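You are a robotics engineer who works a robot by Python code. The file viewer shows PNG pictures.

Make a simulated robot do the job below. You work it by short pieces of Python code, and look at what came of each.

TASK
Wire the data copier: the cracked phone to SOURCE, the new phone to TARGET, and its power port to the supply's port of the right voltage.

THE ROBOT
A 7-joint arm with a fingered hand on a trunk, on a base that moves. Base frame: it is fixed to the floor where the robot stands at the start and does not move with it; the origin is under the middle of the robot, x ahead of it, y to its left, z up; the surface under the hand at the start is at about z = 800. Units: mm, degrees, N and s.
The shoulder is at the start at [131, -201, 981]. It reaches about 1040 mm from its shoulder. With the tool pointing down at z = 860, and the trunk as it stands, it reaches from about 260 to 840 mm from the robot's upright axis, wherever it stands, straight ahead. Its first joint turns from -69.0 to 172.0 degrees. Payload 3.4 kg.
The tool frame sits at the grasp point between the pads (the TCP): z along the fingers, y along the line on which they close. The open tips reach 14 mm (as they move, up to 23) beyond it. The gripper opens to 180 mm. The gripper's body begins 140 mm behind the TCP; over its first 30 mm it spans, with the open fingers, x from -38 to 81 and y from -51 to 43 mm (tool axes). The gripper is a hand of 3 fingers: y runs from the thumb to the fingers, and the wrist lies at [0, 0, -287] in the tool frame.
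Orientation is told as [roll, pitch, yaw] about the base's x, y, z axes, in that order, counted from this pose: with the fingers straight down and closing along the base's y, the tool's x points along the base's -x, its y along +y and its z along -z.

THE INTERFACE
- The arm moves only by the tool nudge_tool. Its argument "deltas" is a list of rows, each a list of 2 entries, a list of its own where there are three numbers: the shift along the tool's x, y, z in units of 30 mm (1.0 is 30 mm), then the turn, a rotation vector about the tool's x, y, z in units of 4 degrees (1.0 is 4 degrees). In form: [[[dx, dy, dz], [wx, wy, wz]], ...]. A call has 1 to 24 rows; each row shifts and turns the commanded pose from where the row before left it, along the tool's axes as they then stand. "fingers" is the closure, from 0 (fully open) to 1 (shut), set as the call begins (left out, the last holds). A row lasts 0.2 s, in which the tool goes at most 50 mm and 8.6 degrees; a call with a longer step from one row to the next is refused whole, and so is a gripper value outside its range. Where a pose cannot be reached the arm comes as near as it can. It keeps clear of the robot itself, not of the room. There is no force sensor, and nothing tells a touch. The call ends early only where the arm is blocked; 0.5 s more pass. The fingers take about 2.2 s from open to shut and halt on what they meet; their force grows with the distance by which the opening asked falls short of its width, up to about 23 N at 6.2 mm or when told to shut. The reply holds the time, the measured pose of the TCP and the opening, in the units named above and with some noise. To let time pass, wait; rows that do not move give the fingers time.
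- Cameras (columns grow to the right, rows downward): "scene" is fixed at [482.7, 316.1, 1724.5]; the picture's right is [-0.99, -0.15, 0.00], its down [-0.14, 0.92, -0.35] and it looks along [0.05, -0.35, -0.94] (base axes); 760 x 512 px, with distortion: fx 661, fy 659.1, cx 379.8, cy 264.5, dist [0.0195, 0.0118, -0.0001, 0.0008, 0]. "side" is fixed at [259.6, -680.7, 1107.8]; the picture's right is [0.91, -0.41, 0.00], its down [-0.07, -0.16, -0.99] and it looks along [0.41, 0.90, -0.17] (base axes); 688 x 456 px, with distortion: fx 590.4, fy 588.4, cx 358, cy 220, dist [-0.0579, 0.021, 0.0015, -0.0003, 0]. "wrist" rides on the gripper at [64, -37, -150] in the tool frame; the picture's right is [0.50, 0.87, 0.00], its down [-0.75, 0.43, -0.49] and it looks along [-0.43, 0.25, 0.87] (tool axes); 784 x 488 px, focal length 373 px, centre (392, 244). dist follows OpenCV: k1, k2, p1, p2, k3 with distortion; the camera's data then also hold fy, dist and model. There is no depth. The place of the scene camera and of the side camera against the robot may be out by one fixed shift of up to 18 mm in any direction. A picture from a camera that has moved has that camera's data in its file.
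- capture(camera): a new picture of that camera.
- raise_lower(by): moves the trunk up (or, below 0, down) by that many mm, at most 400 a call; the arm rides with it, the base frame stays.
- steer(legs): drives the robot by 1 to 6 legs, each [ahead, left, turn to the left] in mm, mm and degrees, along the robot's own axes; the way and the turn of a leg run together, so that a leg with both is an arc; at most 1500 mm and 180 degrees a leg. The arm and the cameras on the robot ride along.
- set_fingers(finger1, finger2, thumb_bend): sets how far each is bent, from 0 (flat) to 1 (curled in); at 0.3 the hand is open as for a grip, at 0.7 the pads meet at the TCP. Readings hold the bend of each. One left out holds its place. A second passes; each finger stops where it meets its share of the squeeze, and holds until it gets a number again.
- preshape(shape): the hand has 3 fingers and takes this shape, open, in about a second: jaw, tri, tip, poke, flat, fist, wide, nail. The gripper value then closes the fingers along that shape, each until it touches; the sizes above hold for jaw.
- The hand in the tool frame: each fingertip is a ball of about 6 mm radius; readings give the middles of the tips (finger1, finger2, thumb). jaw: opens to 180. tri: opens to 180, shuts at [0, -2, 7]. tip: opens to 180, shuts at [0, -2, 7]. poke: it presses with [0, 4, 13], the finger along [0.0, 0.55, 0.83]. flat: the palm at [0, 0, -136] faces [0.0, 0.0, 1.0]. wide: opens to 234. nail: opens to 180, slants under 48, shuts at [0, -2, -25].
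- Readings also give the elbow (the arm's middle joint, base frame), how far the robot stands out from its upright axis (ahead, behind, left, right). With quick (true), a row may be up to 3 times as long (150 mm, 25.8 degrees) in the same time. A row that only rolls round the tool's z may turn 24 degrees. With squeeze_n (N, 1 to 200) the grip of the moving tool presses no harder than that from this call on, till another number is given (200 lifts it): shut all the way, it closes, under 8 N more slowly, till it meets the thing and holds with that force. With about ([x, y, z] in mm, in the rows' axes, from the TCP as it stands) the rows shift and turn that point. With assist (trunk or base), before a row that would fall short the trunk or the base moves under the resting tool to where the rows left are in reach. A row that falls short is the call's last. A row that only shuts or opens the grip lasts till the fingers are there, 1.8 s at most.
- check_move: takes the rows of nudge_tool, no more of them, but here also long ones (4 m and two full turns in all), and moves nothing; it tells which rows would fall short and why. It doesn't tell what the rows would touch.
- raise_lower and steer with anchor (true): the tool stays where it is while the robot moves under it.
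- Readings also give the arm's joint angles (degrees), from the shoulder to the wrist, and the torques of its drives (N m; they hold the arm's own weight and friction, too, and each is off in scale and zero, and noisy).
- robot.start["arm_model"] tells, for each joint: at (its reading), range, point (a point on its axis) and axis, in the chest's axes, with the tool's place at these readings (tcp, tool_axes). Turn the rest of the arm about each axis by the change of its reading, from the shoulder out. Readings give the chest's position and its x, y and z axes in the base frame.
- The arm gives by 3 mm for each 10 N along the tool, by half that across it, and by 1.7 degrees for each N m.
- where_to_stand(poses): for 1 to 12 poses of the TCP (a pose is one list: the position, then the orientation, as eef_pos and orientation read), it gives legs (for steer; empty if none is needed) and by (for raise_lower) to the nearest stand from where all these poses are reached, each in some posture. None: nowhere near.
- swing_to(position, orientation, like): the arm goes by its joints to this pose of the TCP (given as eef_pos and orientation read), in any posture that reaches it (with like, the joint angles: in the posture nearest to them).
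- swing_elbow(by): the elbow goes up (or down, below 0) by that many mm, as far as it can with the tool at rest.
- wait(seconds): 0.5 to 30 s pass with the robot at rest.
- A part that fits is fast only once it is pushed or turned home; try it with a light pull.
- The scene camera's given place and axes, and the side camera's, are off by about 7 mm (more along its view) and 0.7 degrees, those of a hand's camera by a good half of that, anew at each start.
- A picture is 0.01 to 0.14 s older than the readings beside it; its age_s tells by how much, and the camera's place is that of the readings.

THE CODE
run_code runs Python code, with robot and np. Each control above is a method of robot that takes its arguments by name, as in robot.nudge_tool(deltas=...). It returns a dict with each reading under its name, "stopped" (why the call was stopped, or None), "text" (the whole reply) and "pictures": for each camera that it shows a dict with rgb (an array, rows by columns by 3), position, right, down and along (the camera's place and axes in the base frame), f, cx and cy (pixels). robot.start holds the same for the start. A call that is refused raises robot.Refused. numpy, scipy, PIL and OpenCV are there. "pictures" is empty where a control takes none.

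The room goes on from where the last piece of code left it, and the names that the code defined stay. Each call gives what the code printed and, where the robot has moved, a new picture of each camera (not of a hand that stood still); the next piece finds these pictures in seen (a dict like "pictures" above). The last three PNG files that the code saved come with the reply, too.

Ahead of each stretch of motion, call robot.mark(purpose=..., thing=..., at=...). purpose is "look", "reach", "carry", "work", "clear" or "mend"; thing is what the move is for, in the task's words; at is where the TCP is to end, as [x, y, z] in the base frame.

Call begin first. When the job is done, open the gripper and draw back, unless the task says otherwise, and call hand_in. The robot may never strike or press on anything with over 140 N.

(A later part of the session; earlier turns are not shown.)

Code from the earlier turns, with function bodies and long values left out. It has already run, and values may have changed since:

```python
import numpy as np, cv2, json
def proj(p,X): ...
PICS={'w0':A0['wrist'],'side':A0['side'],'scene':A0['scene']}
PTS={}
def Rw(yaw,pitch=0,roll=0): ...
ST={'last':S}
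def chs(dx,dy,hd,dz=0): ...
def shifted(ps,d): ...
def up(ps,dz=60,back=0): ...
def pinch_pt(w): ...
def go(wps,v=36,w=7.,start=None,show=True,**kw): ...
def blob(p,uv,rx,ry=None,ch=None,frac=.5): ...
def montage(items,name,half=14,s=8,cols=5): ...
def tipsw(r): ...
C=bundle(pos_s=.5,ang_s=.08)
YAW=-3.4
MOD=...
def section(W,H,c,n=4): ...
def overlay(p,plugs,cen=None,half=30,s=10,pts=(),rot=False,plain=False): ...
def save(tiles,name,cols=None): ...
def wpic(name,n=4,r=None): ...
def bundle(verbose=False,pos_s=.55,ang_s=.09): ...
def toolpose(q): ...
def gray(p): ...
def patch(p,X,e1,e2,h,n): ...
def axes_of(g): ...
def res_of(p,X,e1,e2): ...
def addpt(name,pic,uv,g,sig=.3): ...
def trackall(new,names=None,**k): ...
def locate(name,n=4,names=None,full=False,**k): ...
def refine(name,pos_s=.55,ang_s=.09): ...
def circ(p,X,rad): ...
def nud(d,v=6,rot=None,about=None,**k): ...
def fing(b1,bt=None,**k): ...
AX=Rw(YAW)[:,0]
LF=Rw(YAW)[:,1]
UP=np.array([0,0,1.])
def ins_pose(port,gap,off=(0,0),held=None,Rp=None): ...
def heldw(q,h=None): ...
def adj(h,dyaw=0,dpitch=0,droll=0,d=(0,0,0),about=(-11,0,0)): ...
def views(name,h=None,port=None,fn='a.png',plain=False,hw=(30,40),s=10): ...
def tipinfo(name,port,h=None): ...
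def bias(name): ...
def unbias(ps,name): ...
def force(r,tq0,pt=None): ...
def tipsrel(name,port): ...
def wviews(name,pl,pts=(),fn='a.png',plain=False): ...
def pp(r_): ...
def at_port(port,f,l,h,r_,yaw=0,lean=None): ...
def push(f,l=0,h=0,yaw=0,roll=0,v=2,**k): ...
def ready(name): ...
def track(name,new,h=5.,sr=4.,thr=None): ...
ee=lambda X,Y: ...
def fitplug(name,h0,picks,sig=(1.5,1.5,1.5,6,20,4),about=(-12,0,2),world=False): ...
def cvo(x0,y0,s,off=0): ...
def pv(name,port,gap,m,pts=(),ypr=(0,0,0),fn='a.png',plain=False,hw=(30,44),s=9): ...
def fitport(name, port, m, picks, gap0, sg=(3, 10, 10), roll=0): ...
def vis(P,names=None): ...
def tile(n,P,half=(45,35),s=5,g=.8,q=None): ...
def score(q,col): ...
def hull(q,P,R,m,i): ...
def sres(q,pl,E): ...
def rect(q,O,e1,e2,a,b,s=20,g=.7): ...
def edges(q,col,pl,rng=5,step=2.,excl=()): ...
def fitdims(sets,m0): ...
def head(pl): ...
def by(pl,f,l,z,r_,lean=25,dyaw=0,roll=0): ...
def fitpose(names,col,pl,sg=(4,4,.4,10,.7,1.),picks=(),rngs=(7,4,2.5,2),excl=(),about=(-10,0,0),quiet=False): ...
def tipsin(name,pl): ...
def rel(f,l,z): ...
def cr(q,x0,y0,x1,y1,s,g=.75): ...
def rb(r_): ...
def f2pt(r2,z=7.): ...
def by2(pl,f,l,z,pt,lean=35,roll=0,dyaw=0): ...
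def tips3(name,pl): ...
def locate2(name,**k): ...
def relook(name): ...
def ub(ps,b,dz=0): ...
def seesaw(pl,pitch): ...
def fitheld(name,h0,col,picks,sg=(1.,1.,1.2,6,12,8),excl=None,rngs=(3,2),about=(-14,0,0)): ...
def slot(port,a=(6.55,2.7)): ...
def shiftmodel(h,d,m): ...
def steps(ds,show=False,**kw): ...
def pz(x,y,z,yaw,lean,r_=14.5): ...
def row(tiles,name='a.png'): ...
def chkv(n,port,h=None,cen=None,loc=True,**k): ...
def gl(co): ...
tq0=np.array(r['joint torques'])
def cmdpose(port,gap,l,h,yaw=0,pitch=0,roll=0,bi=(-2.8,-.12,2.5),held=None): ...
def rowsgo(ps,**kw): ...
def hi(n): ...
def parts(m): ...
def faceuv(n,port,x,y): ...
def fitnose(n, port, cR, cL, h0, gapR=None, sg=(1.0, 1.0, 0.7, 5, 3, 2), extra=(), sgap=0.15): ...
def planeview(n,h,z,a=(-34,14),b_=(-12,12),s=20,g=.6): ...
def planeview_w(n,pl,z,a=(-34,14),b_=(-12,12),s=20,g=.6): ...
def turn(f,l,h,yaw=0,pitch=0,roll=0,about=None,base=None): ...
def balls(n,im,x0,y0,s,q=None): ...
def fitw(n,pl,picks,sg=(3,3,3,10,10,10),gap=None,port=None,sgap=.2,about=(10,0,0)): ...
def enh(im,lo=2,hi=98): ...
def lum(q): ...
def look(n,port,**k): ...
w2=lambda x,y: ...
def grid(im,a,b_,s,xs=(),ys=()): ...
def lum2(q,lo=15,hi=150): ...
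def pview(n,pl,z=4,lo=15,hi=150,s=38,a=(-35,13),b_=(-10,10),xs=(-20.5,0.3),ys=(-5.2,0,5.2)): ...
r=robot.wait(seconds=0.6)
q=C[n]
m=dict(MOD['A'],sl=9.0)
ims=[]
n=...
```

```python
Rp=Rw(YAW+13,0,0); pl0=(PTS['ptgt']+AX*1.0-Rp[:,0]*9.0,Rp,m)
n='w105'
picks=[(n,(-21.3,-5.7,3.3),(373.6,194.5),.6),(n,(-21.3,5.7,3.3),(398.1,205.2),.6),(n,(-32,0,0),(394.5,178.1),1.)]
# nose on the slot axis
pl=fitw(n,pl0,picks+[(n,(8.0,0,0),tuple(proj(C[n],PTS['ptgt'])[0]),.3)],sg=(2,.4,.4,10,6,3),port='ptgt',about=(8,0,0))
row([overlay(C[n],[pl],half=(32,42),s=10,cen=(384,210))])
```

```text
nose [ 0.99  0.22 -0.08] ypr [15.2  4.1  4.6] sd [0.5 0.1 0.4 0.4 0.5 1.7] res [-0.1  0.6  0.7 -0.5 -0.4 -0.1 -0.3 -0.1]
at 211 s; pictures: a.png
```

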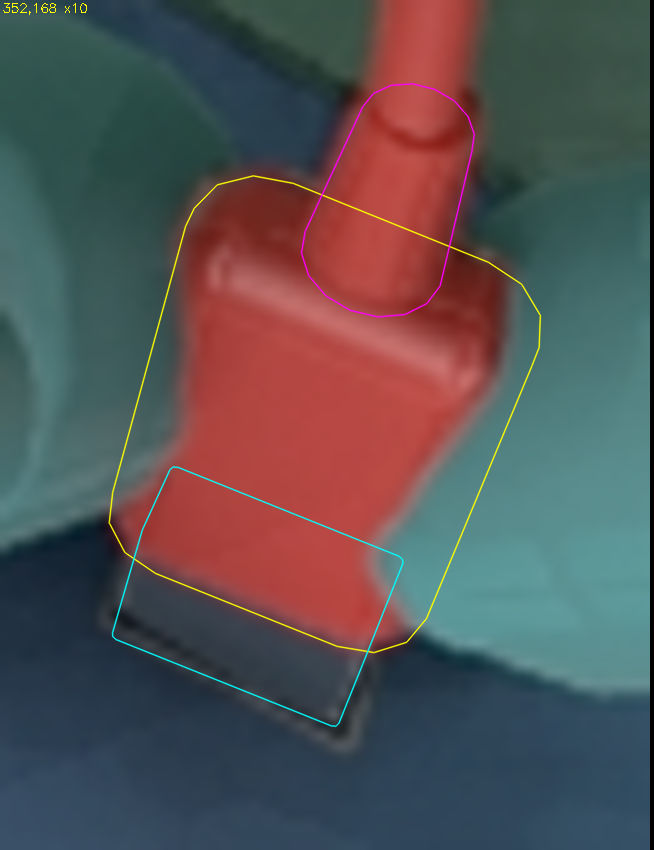

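```python
robot.mark(purpose='work',thing='red big plug into TARGET',at=(ST['cmd'][0]+LF*4.6+AX*1.5).round(0).tolist())
r=steps([(0.6,1.6,-.1),(1.1,3.2,-.3),(1.5,4.6,-.4)])
print(force(r,tq0),r['fingertips'],r['bend'])
look('w106','ptgt')
```

```text
[ 3.23  0.02 -0.54] [[-1.0, 1.3, 4.4], [-118.4, 68.9, -16.1], [-0.1, -16.3, 8.7]] [0.72, 0.0, 0.66]
w106 [('psrc', 0.98, [-2.2, 0.7]), ('c12', 0.99, [0.7, 0.5]), ('cCE', 0.99, [0.4, 0.6]), ('cER', 0.97, [0.4, 0.7]), ('cCO', 0.98, [-1.1, 1.4]), ('cDA', 0.95, [0.0, 0.9]), ('cET', 0.95, [-0.0, 0.8]), ('cAR', 0.9, [-0.3, 0.8])]
cost 95.9 n 8
w106 tool [685.17 204.55 847.01] minus cmd [-3.23 -0.17  2.13] [ 0.31  0.   -0.13]
tips rel port [[-16.4, 6.8, 2.8], [-14.9, -10.7, -1.5]]
at 212 s; pictures: scene, wrist, side, a.png
```

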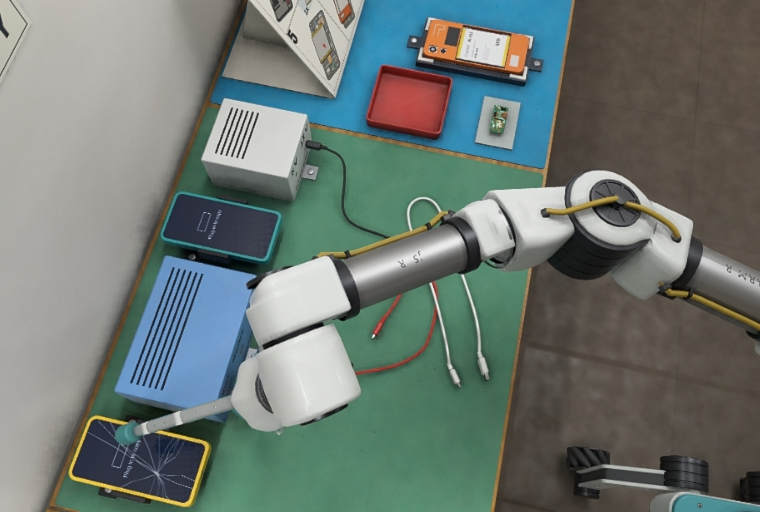

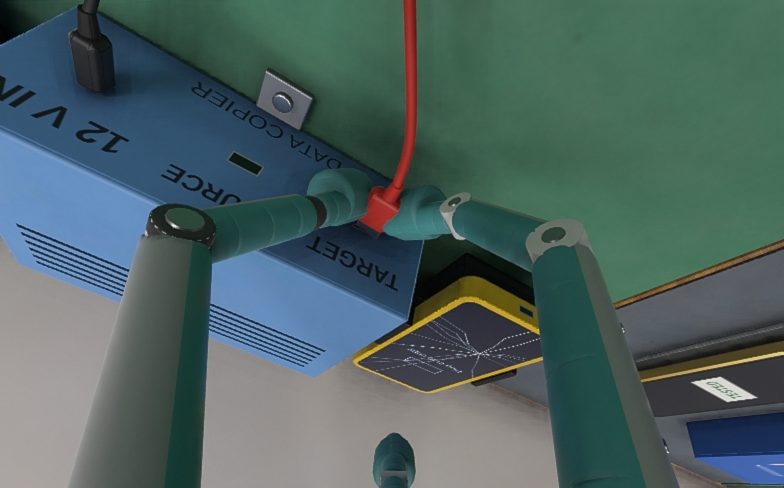

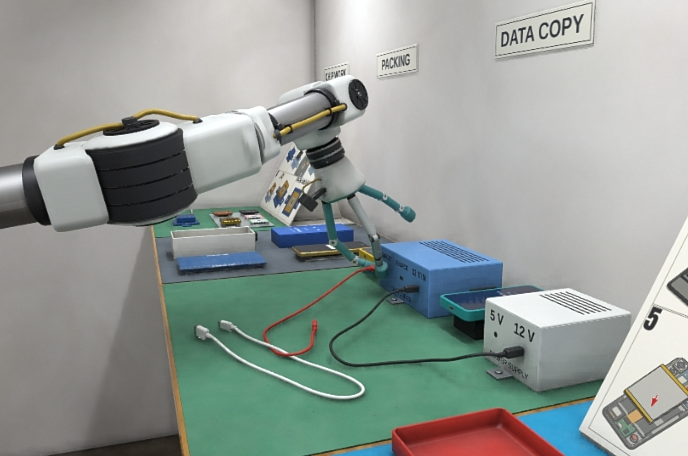

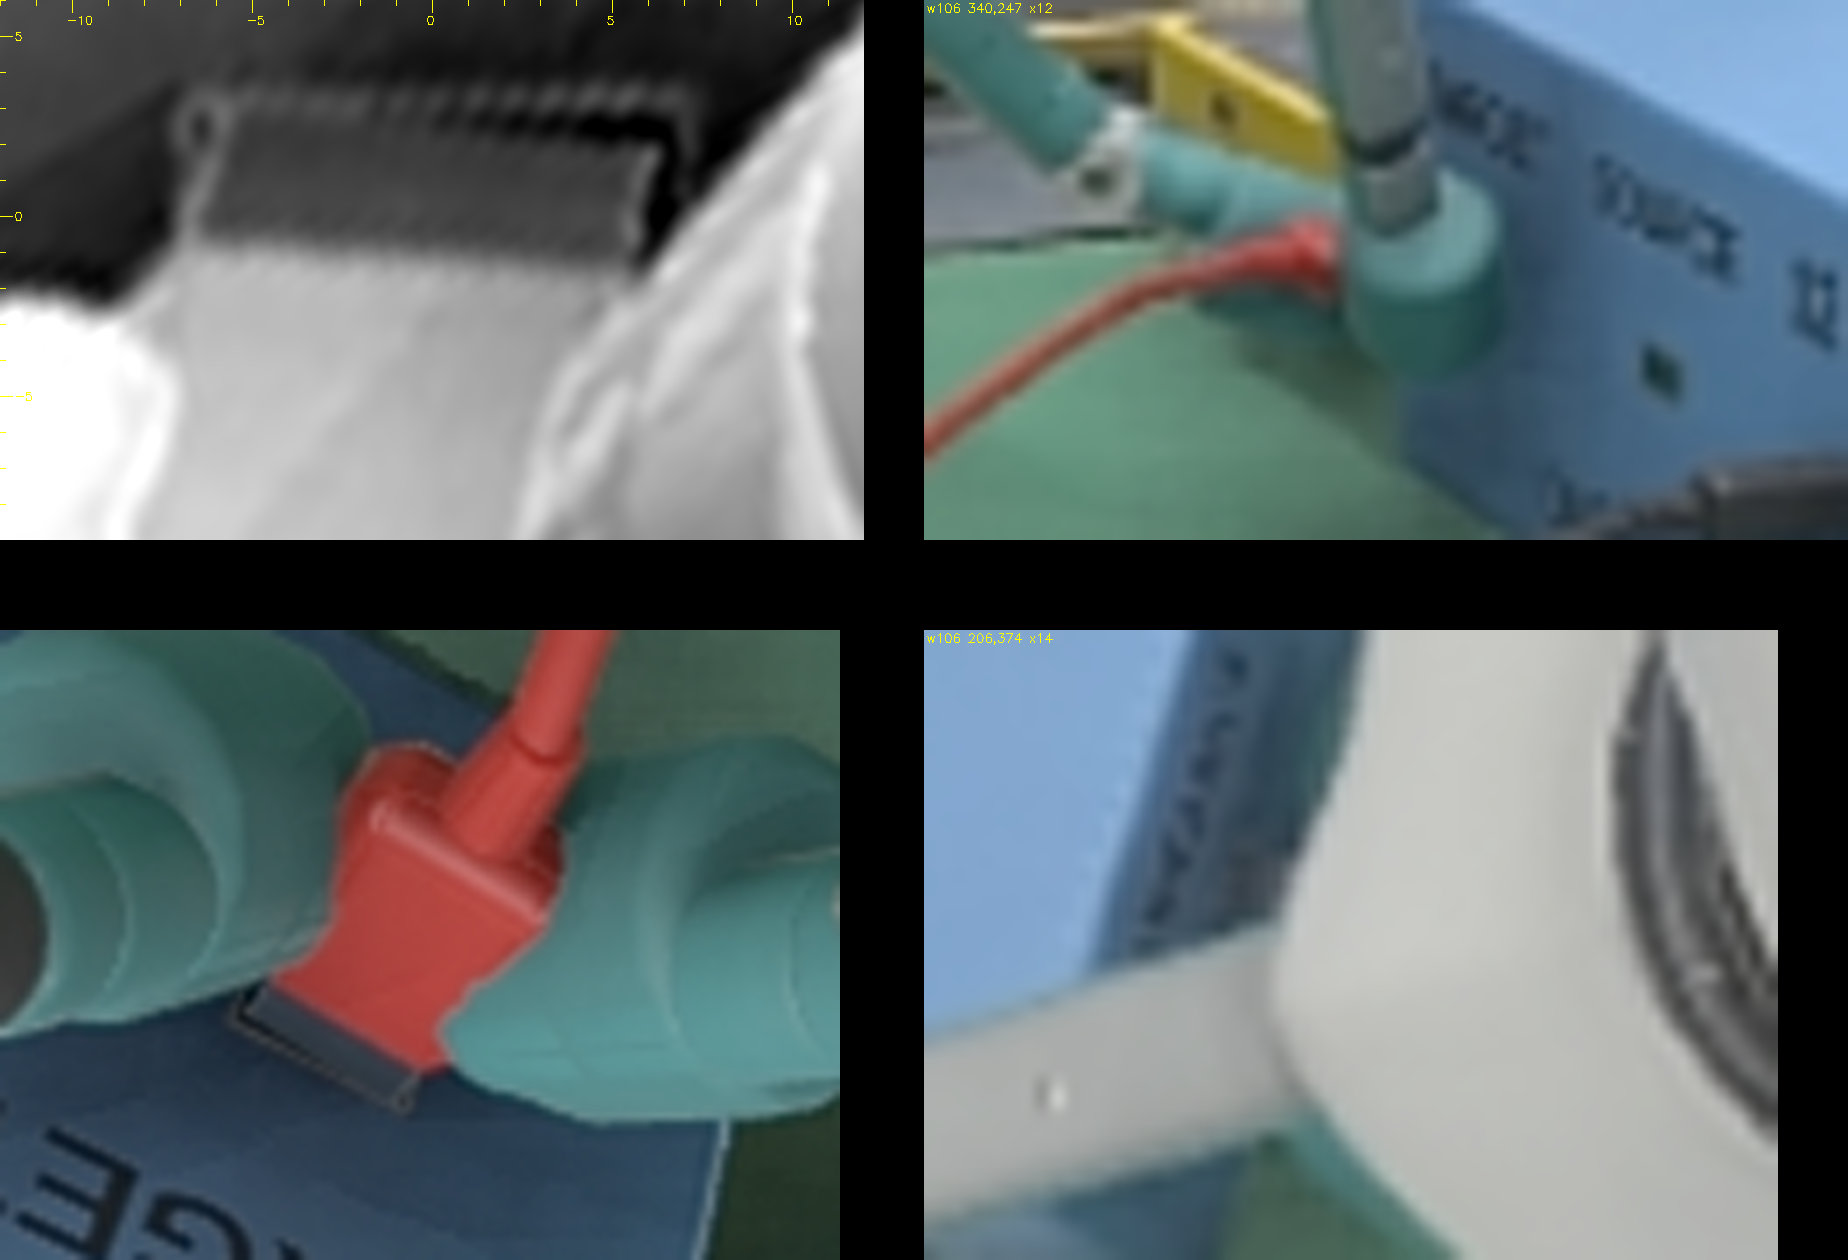

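```python
n='w106'
Rp=Rw(YAW+5,4,4); pl0=(PTS['ptgt']+AX*1.5-Rp[:,0]*9.0,Rp,m)
picks=[(n,(-21.3,-5.7,3.3),(374.5,196.6),.6),(n,(-21.3,5.7,3.3),(396.2,210.3),1.),(n,(-32,0,0),(397.8,184.5),1.)]
fr=[(n,(0,0,3.6),tuple(faceuv(n,'ptgt',-0.7,-1.1)),.4)]
pl=fitw(n,pl0,picks+fr+[(n,(7.5,0,0),tuple(proj(C[n],PTS['ptgt'])[0]),.5)],sg=(2,.4,.4,10,6,3),port='ptgt',about=(8,0,0))
sq,cq=ready(n)
row([overlay(C[n],[pl],half=(32,42),s=10,cen=(384,210)),overlay(sq,[pl],half=(32,25),s=14)])
```

```text
nose [ 1.54  0.03 -0.11] ypr [4.6 7.5 6. ] sd [0.5 0.2 0.4 0.5 0.7 1.8] res [-1.  -0.   1.   0.   0.5  0.1  0.4 -0.2 -0.5  0.2]
at 212 s; pictures: a.png
```

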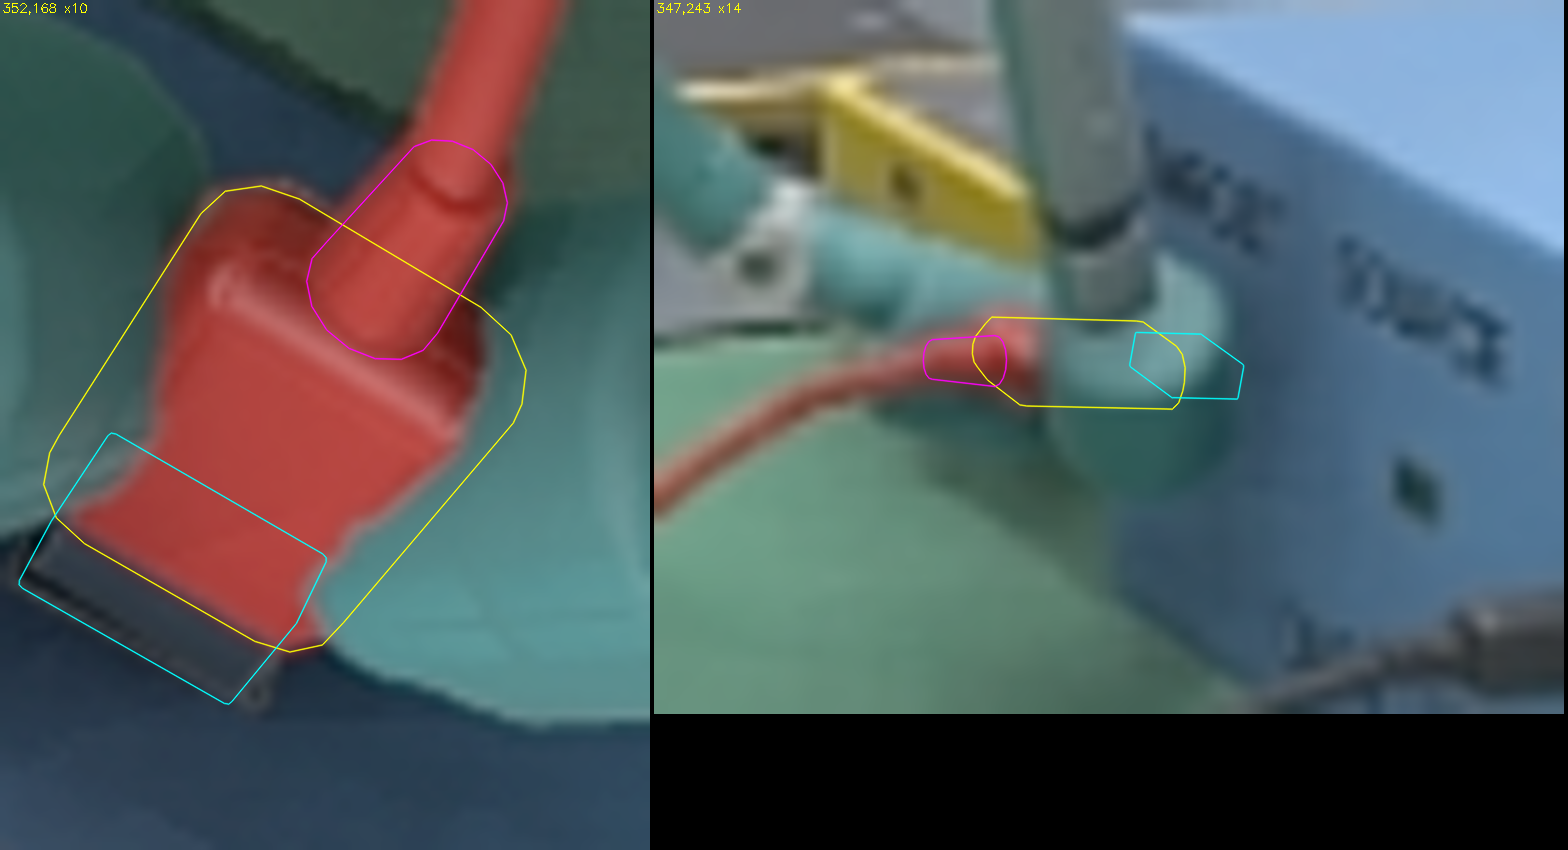

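```python
a0=PTS['ptgt']
robot.mark(purpose='work',thing='red big plug into TARGET',at=(ST['cmd'][0]+LF*1.3-UP*2).round(0).tolist())
r=rowsgo([turn(.2,.6,-1.,roll=-2,about=a0),turn(.4,1.2,-2.0,roll=-4,about=a0)])
print(force(r,tq0),r['fingertips'],r['bend'])
look('w107','ptgt')
```

```text
[ 1.78  2.   -0.54] [[1.7, 2.4, 3.3], [-118.4, 68.9, -16.1], [-0.4, -13.3, 7.8]] [0.71, 0.0, 0.67]
w107 [('psrc', 0.98, [-2.8, 0.6]), ('cV', 1.0, [0.2, 0.4]), ('c12', 0.98, [0.1, 0.3]), ('cCE', 0.99, [-0.2, 0.4]), ('cER', 0.98, [-0.2, 0.5]), ('cCO', 0.97, [-1.7, 1.3]), ('cDA', 0.95, [-0.5, 0.7]), ('cET', 0.95, [-0.5, 0.6]), ('cAR', 0.9, [-0.7, 0.6])]
cost 98.5 n 9
w107 tool [686.37 204.26 844.19] minus cmd [-2.51 -1.92  1.73] [ 0.31 -0.09 -0.34]
tips rel port [[-18.1, 7.4, -0.2], [-13.9, -8.4, -2.4]]
at 213 s; pictures: scene, wrist, side, a.png
```

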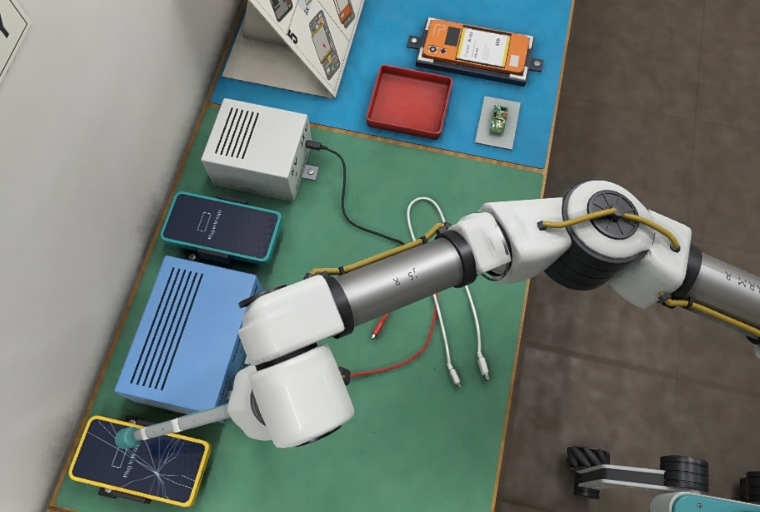

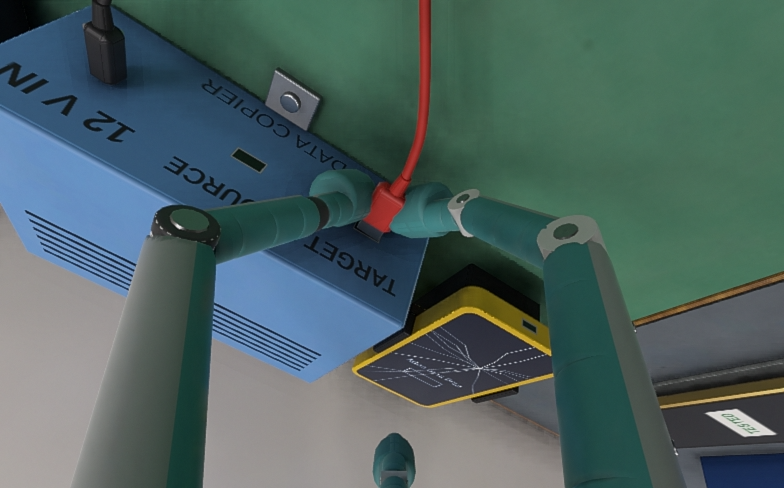

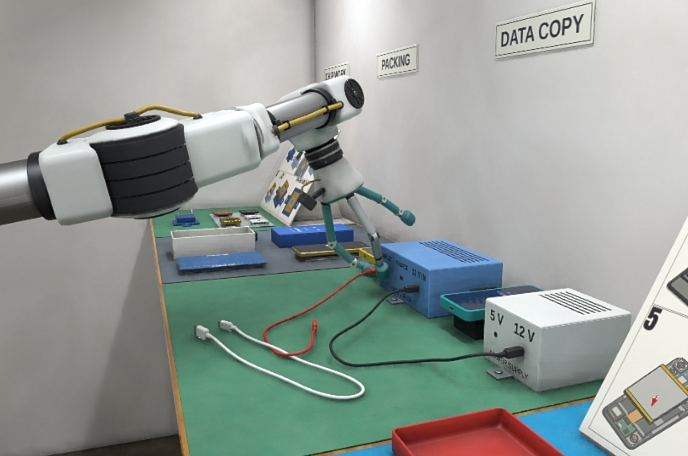

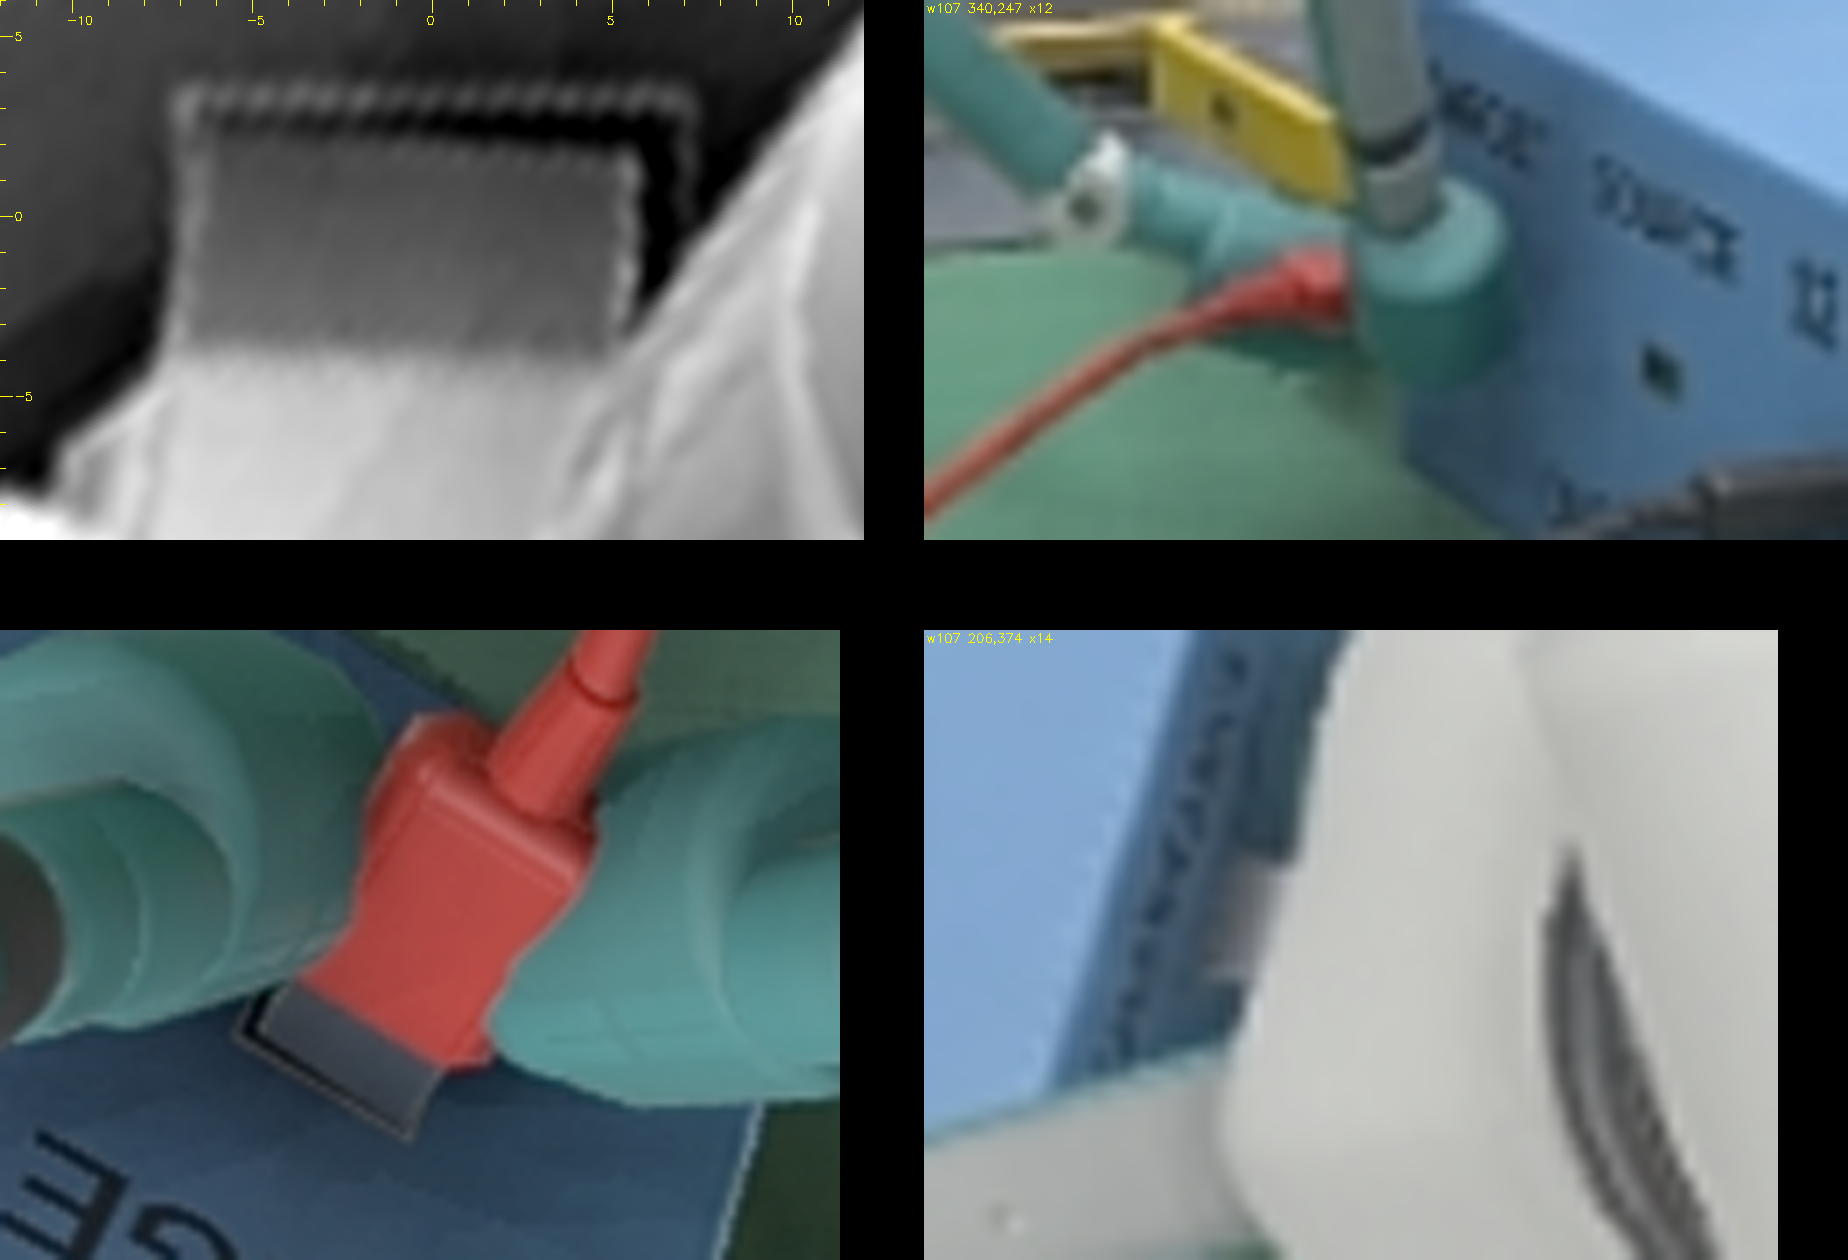

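```python
def fitA(n,port,boot,hR,hL,front,yw=0,d0=1.0,show=True,sL=1.):
    Rp=Rw(YAW+yw,0,2); pl0=(PTS[port]+AX*d0-Rp[:,0]*9.0,Rp,m)
    picks=[(n,(-21.3,-5.7,3.3),hR,.6),(n,(-21.3,5.7,3.3),hL,sL),(n,(-32,0,0),boot,1.),(n,(0,0,3.6),tuple(faceuv(n,port,*front)),.4)]
    for it in range(2):
        pl=fitw(n,pl0,picks+[(n,(9-d0,0,0),tuple(proj(C[n],PTS[port])[0]),.6)],sg=(2,.6,.5,10,8,4),port=port,about=(9-d0,0,0))
        d0=(pl[0]+pl[1][:,0]*9-PTS[port])@AX; pl0=(PTS[port]+AX*d0-Rp[:,0]*9.0,Rp,m)
    sq,cq=ready(n)
    if show: row([overlay(C[n],[pl],half=(32,42),s=10,cen=(384,210)),overlay(sq,[pl],half=(32,25),s=14)])
    return pl
pl=fitA('w107','ptgt',(405.2,176.4),(381.2,189.5),(401.2,203.5),(-.9,-3.9))
```

```text
nose [ 1.15  0.09 -0.15] ypr [ 3.4 -2.2  4.9] sd [0.6 0.2 0.5 0.5 0.9 2.3] res [-1.4 -0.1  1.9  0.6  0.7 -0.6 -0.2  0.2  0.1 -0.1]
nose [ 1.25  0.09 -0.15] ypr [ 3.4 -2.4  4.9] sd [0.6 0.2 0.5 0.5 0.9 2.3] res [-1.3 -0.1  1.9  0.6  0.7 -0.6 -0.3  0.4  0.1 -0.3]
at 213 s; pictures: a.png
```

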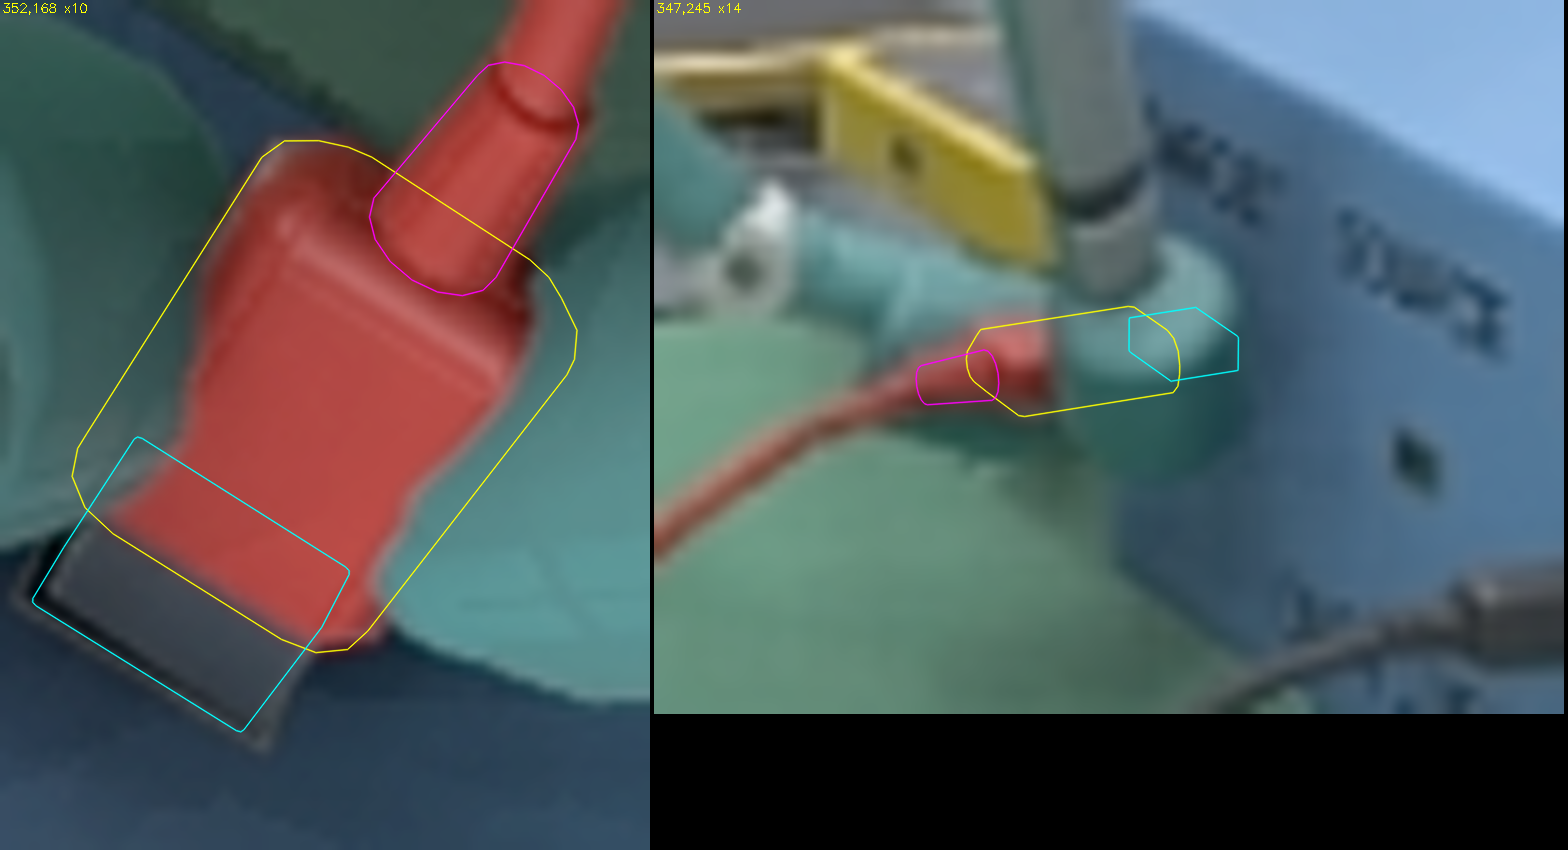

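```python
robot.mark(purpose='work',thing='red big plug into TARGET',at=(ST['cmd'][0]+AX*9).round(0).tolist())
r=steps([(9.5,0.3,.6)])
print(force(r,tq0),r['fingertips'],r['bend'])
look('w108','ptgt')
```

```text
[7.71 1.82 1.78] [[1.6, 2.8, 2.6], [-118.4, 68.9, -16.1], [0.2, -17.0, 7.5]] [0.72, 0.0, 0.64]
w108 [('psrc', 0.98, [-2.8, 0.6]), ('cV', 0.99, [0.7, 0.4]), ('c12', 0.99, [0.4, 0.3]), ('cCE', 0.99, [-0.1, 0.4]), ('cER', 0.97, [-0.0, 0.7]), ('cCO', 0.98, [-1.7, 1.4]), ('cDA', 0.95, [-0.7, 0.8]), ('cET', 0.88, [-0.7, 0.5]), ('cAR', 0.9, [-1.3, 0.5])]
cost 109.0 n 9
w108 tool [693.89 205.16 844.48] minus cmd [-4.49 -0.76  1.42] [ 0.28  0.21 -0.38]
tips rel port [[-10.9, 9.1, 0.7], [-7.0, -10.8, -1.9]]
at 214 s; pictures: scene, wrist, side, a.png
```

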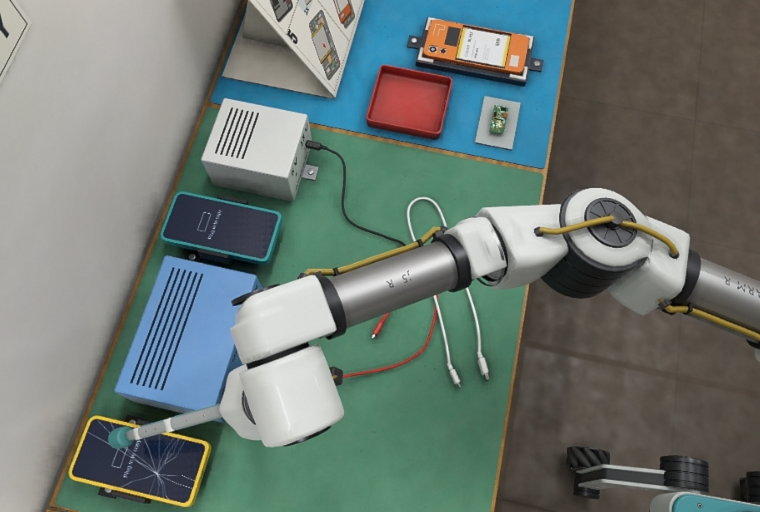

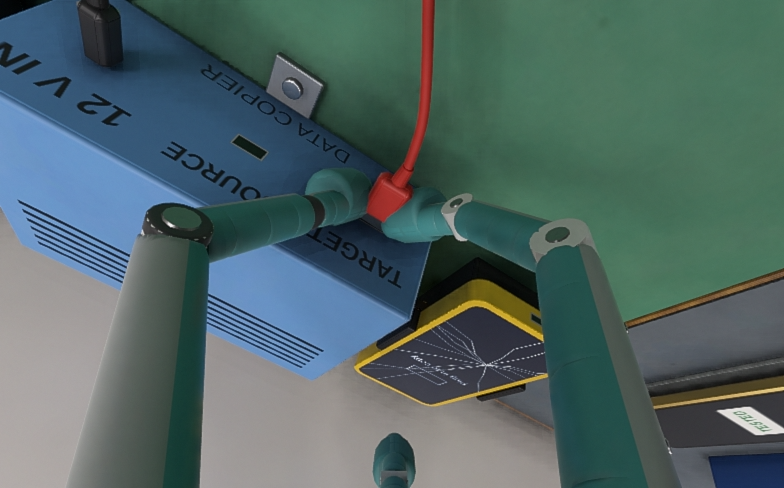

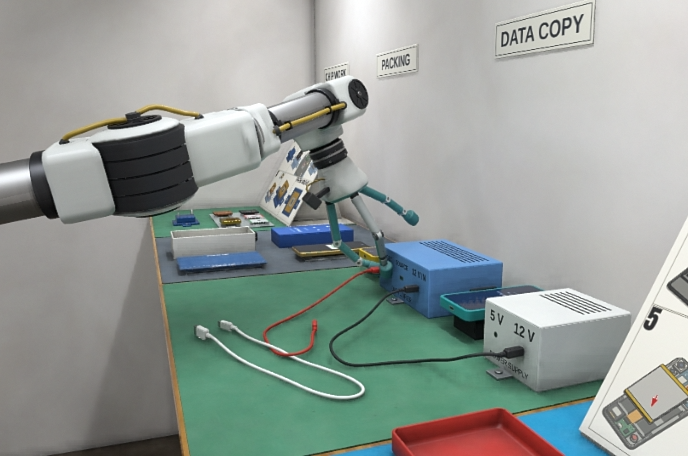

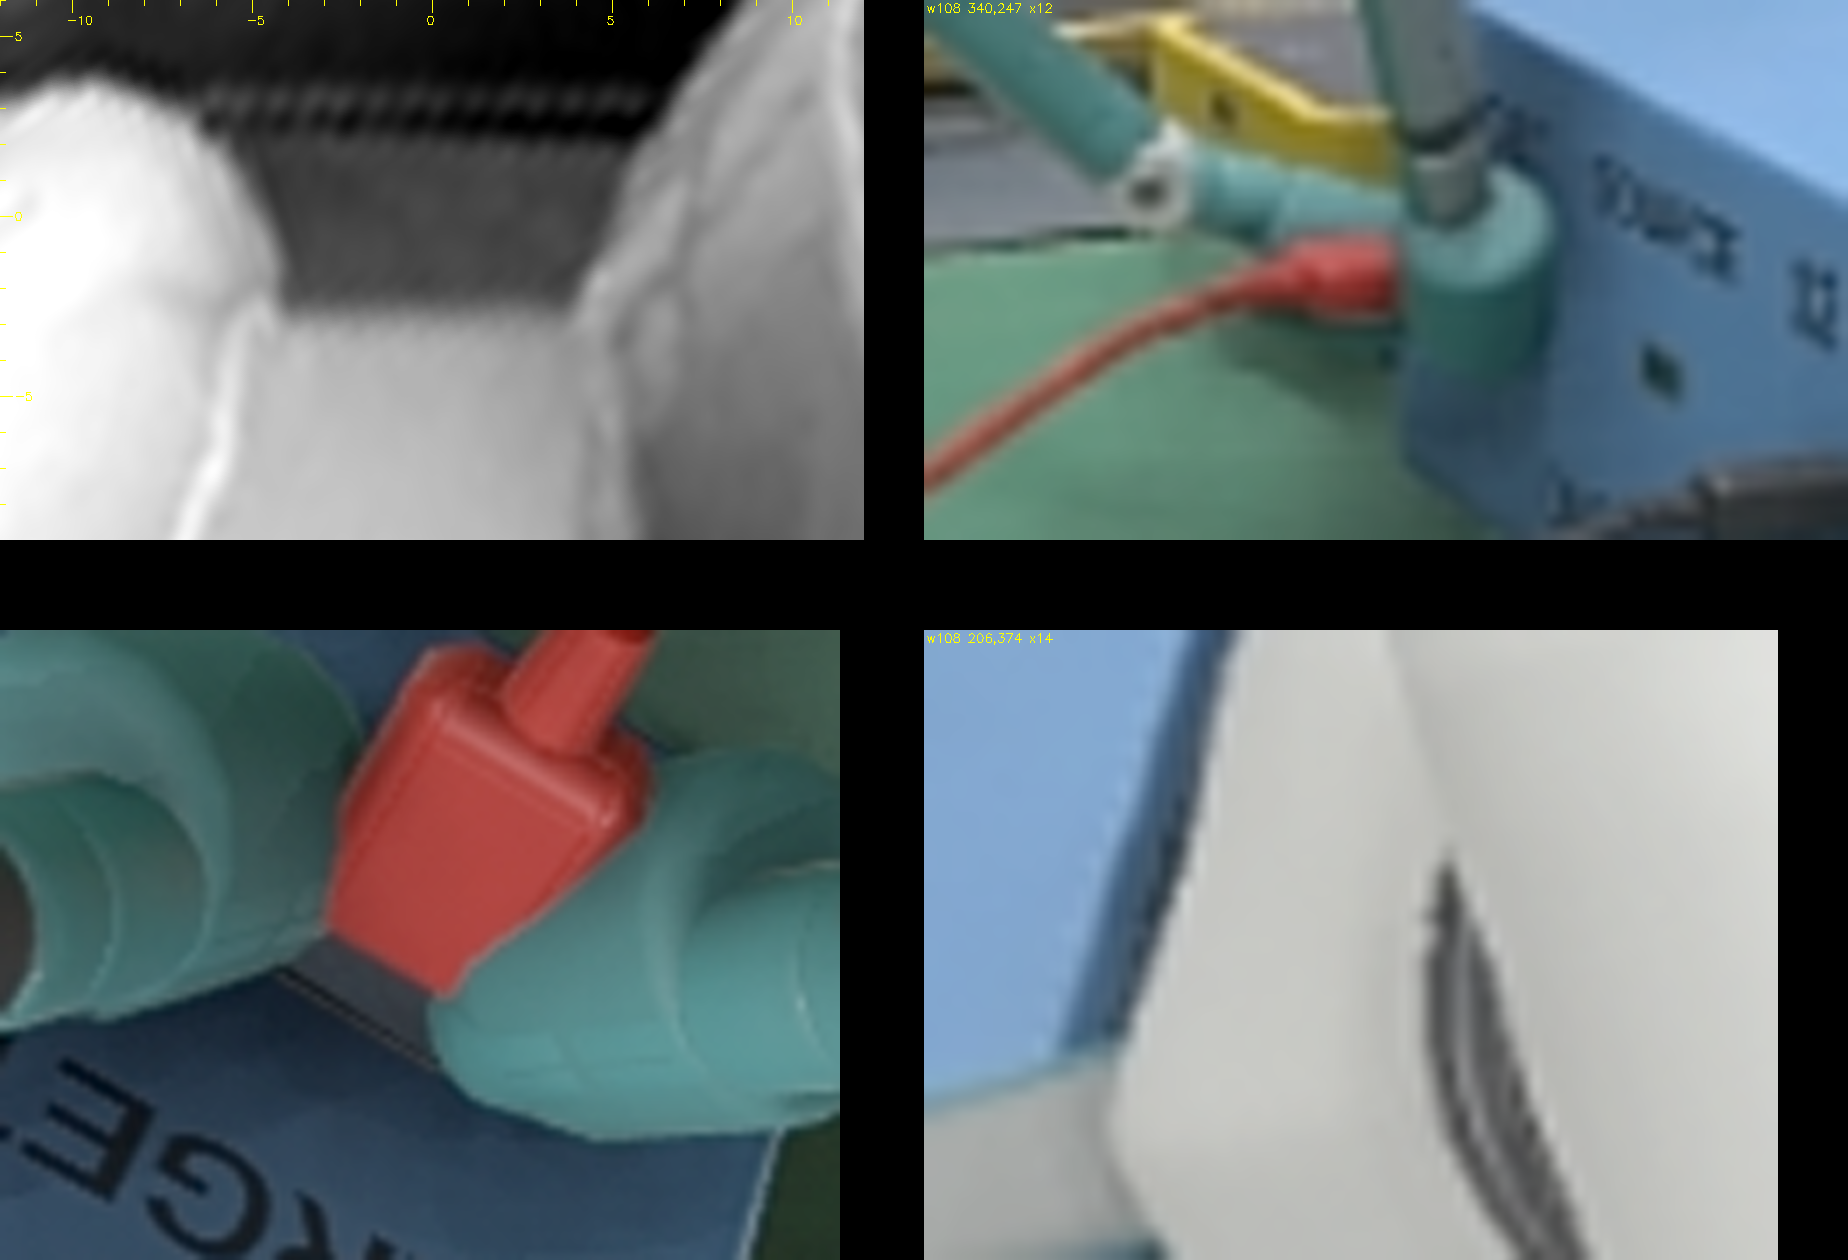

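```python
print(PICS['w108'].keys())
for n in sorted([k for k in C if k.startswith('w') and k[1:].isdigit()],key=lambda s:int(s[1:])):
    try:
        P,R=toolpose(C[n]); 
        best=min(['p12','pin','ptgt'],key=lambda p:np.linalg.norm(P-PTS[p]))
        if np.linalg.norm(P-PTS[best])<50 and int(n[1:])<75:
            T=P+PICS[n]['tips'][[0,2]]@R.T
            print(n,best,((T-PTS[best])@Rw(YAW)).round(1).tolist(),'cmd-act',((PICS[n]['cmd'][0]-P)@Rw(YAW)).round(1))
    except Exception as e: pass
```

```text
dict_keys(['position', 'right', 'down', 'along', 'f', 'cx', 'cy', 'age_s', 'rgb', 'tips', 'cmd'])
w6 p12 [[-45.1, 9.1, 0.7], [-44.0, -9.9, -0.5]] cmd-act [2.1 0.6 2.1]
w7 p12 [[-24.5, 9.0, 3.7], [-22.9, -10.0, 2.3]] cmd-act [2.  1.1 2.1]
w8 p12 [[-18.9, 8.9, 6.0], [-17.3, -11.4, 4.3]] cmd-act [ 2.8  1.7 -0. ]
w9 p12 [[-11.5, 7.6, 2.8], [-12.4, -7.8, 3.0]] cmd-act [2.3 0.2 1.1]
w10 p12 [[-22.3, 14.4, -2.3], [-20.0, -12.9, -3.1]] cmd-act [1.1 0.2 2.6]
w11 p12 [[-19.5, 12.1, -0.6], [-18.4, -7.0, -2.4]] cmd-act [2.8 1.5 3.3]
w12 p12 [[-18.9, 5.7, -5.0], [-15.2, -11.4, -2.6]] cmd-act [4.5 3.9 2.7]
w13 p12 [[-18.9, 7.0, -3.1], [-14.3, -9.8, -0.9]] cmd-act [4.7 5.4 2.1]
w14 p12 [[-18.1, 7.9, -4.7], [-11.3, -9.3, -1.6]] cmd-act [6.  5.3 2.6]
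w15 p12 [[-37.6, 14.2, 4.7], [-38.2, -12.4, 4.0]] cmd-act [ 0.8 -0.2  1.2]
w16 p12 [[-25.6, 7.0, 9.2], [-26.7, -6.2, 7.6]] cmd-act [ 1.3  1.7 -0.7]
w17 p12 [[-30.8, 15.4, 4.0], [-29.0, -11.0, 3.3]] cmd-act [0.4 0.2 1.2]
w18 p12 [[-34.3, 8.7, 0.1], [-33.0, -7.1, -0.2]] cmd-act [ 1.5 -0.4  0.5]
w19 p12 [[-21.7, 12.0, 1.2], [-23.8, -8.1, 0.1]] cmd-act [-0.4  0.  -0.2]
w20 p12 [[-20.7, 11.2, -0.3], [-20.2, -14.7, -1.0]] cmd-act [0.9 1.2 0.1]
w21 p12 [[-17.4, 11.3, 3.0], [-19.0, -7.0, 3.9]] cmd-act [2.1 2.1 0.9]
w22 p12 [[-16.3, 11.4, 1.8], [-17.7, -5.9, 3.3]] cmd-act [5.1 2.1 0.2]
w23 p12 [[-15.7, 10.8, 1.0], [-15.6, -6.5, 3.4]] cmd-act [ 5.   1.  -0.6]
w24 p12 [[-13.9, 10.6, -1.1], [-12.2, -7.2, 4.4]] cmd-act [ 4.8  0.4 -1.3]
w25 p12 [[-11.0, 9.0, -2.9], [-9.5, -7.2, 3.7]] cmd-act [ 5.5  1.3 -1.1]
w26 p12 [[-9.5, 8.8, -3.6], [-8.0, -7.4, 3.0]] cmd-act [ 5.6  1.8 -0.8]
w34 pin [[-40.1, 9.7, 2.4], [-39.0, -10.3, 1.4]] cmd-act [1.  1.  0.2]
w35 pin [[-19.6, 8.2, 6.0], [-21.2, -10.8, 5.1]] cmd-act [-0.3  0.9 -0.5]
w36 pin [[-19.9, 8.9, 3.7], [-20.2, -10.2, 3.1]] cmd-act [-0.3  0.9  0.8]
w37 pin [[-18.1, 10.0, 5.8], [-17.5, -11.2, 4.4]] cmd-act [ 1.8  1.5 -0. ]
w38 pin [[-16.3, 7.8, 6.0], [-14.7, -11.4, 5.2]] cmd-act [ 1.4  1.6 -1.4]
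w39 pin [[-15.2, 9.3, 4.5], [-13.6, -9.9, 3.7]] cmd-act [ 2.1  1.6 -0.9]
w40 pin [[-25.8, 12.8, -0.9], [-24.9, -13.7, 0.5]] cmd-act [ 1.7  0.4 -1.3]
w41 pin [[-21.4, 11.5, -15.6], [-20.8, -15.0, -14.0]] cmd-act [1.  1.  0.7]
w42 pin [[-18.3, 8.6, -13.1], [-19.7, -11.8, -12.5]] cmd-act [1.  0.7 0.4]
w43 pin [[-22.2, 9.7, 0.0], [-22.4, -11.0, 0.8]] cmd-act [ 0.1  0.7 -0.3]
w44 pin [[-19.2, 9.6, -0.0], [-21.2, -7.9, -1.6]] cmd-act [ 1.8  0.9 -0.3]
w45 pin [[-16.3, 7.5, -2.4], [-13.6, -10.4, -1.4]] cmd-act [ 4.3  1.5 -0.1]
w46 pin [[-9.4, 8.5, -0.4], [-8.6, -8.5, -1.4]] cmd-act [ 2.1  1.5 -0.7]
w47 pin [[-22.9, 14.4, -1.7], [-23.9, -12.8, -1.2]] cmd-act [ 1.1  0.8 -0.1]
w48 pin [[-17.0, 9.1, -1.4], [-14.2, -9.2, -0.6]] cmd-act [ 5.5  1.3 -0.4]
w49 pin [[-13.7, 8.9, -2.3], [-10.3, -8.6, -0.6]] cmd-act [ 5.8  1.1 -0.3]
w72 ptgt [[-31.3, 13.5, -1.4], [-32.3, -12.0, -3.2]] cmd-act [ 0.9  0.2 -1.5]
w73 ptgt [[-23.5, 11.2, 1.4], [-28.2, -13.9, -0.8]] cmd-act [ 1.   0.7 -2. ]
w74 ptgt [[-23.5, 11.1, 1.4], [-28.2, -13.9, -0.8]] cmd-act [ 1.   0.7 -2. ]
at 214 s; pictures: none, as the robot has not moved
```

```python
ims=[]
for n in ['w7','w8','w9','w10','w14','w15','w17','w19','w22','w26','w36','w38','w39','w40','w43','w44','w45','w46','w47','w49']:
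    port='p12' if int(n[1:])<30 else 'pin'
    c=proj(C[n],PTS[port]-AX*12)[0].astype(int)
    im=cr(C[n],c[0]-48,c[1]-48,c[0]+48,c[1]+48,4).copy(); im=(255*(im/255.)**.7).astype(np.uint8)
    cv2.putText(im,n,(3,18),0,.7,(255,255,0),2); ims.append(im)
save(ims,'a.png',5)
```

```text
at 214 s; pictures: a.png
```

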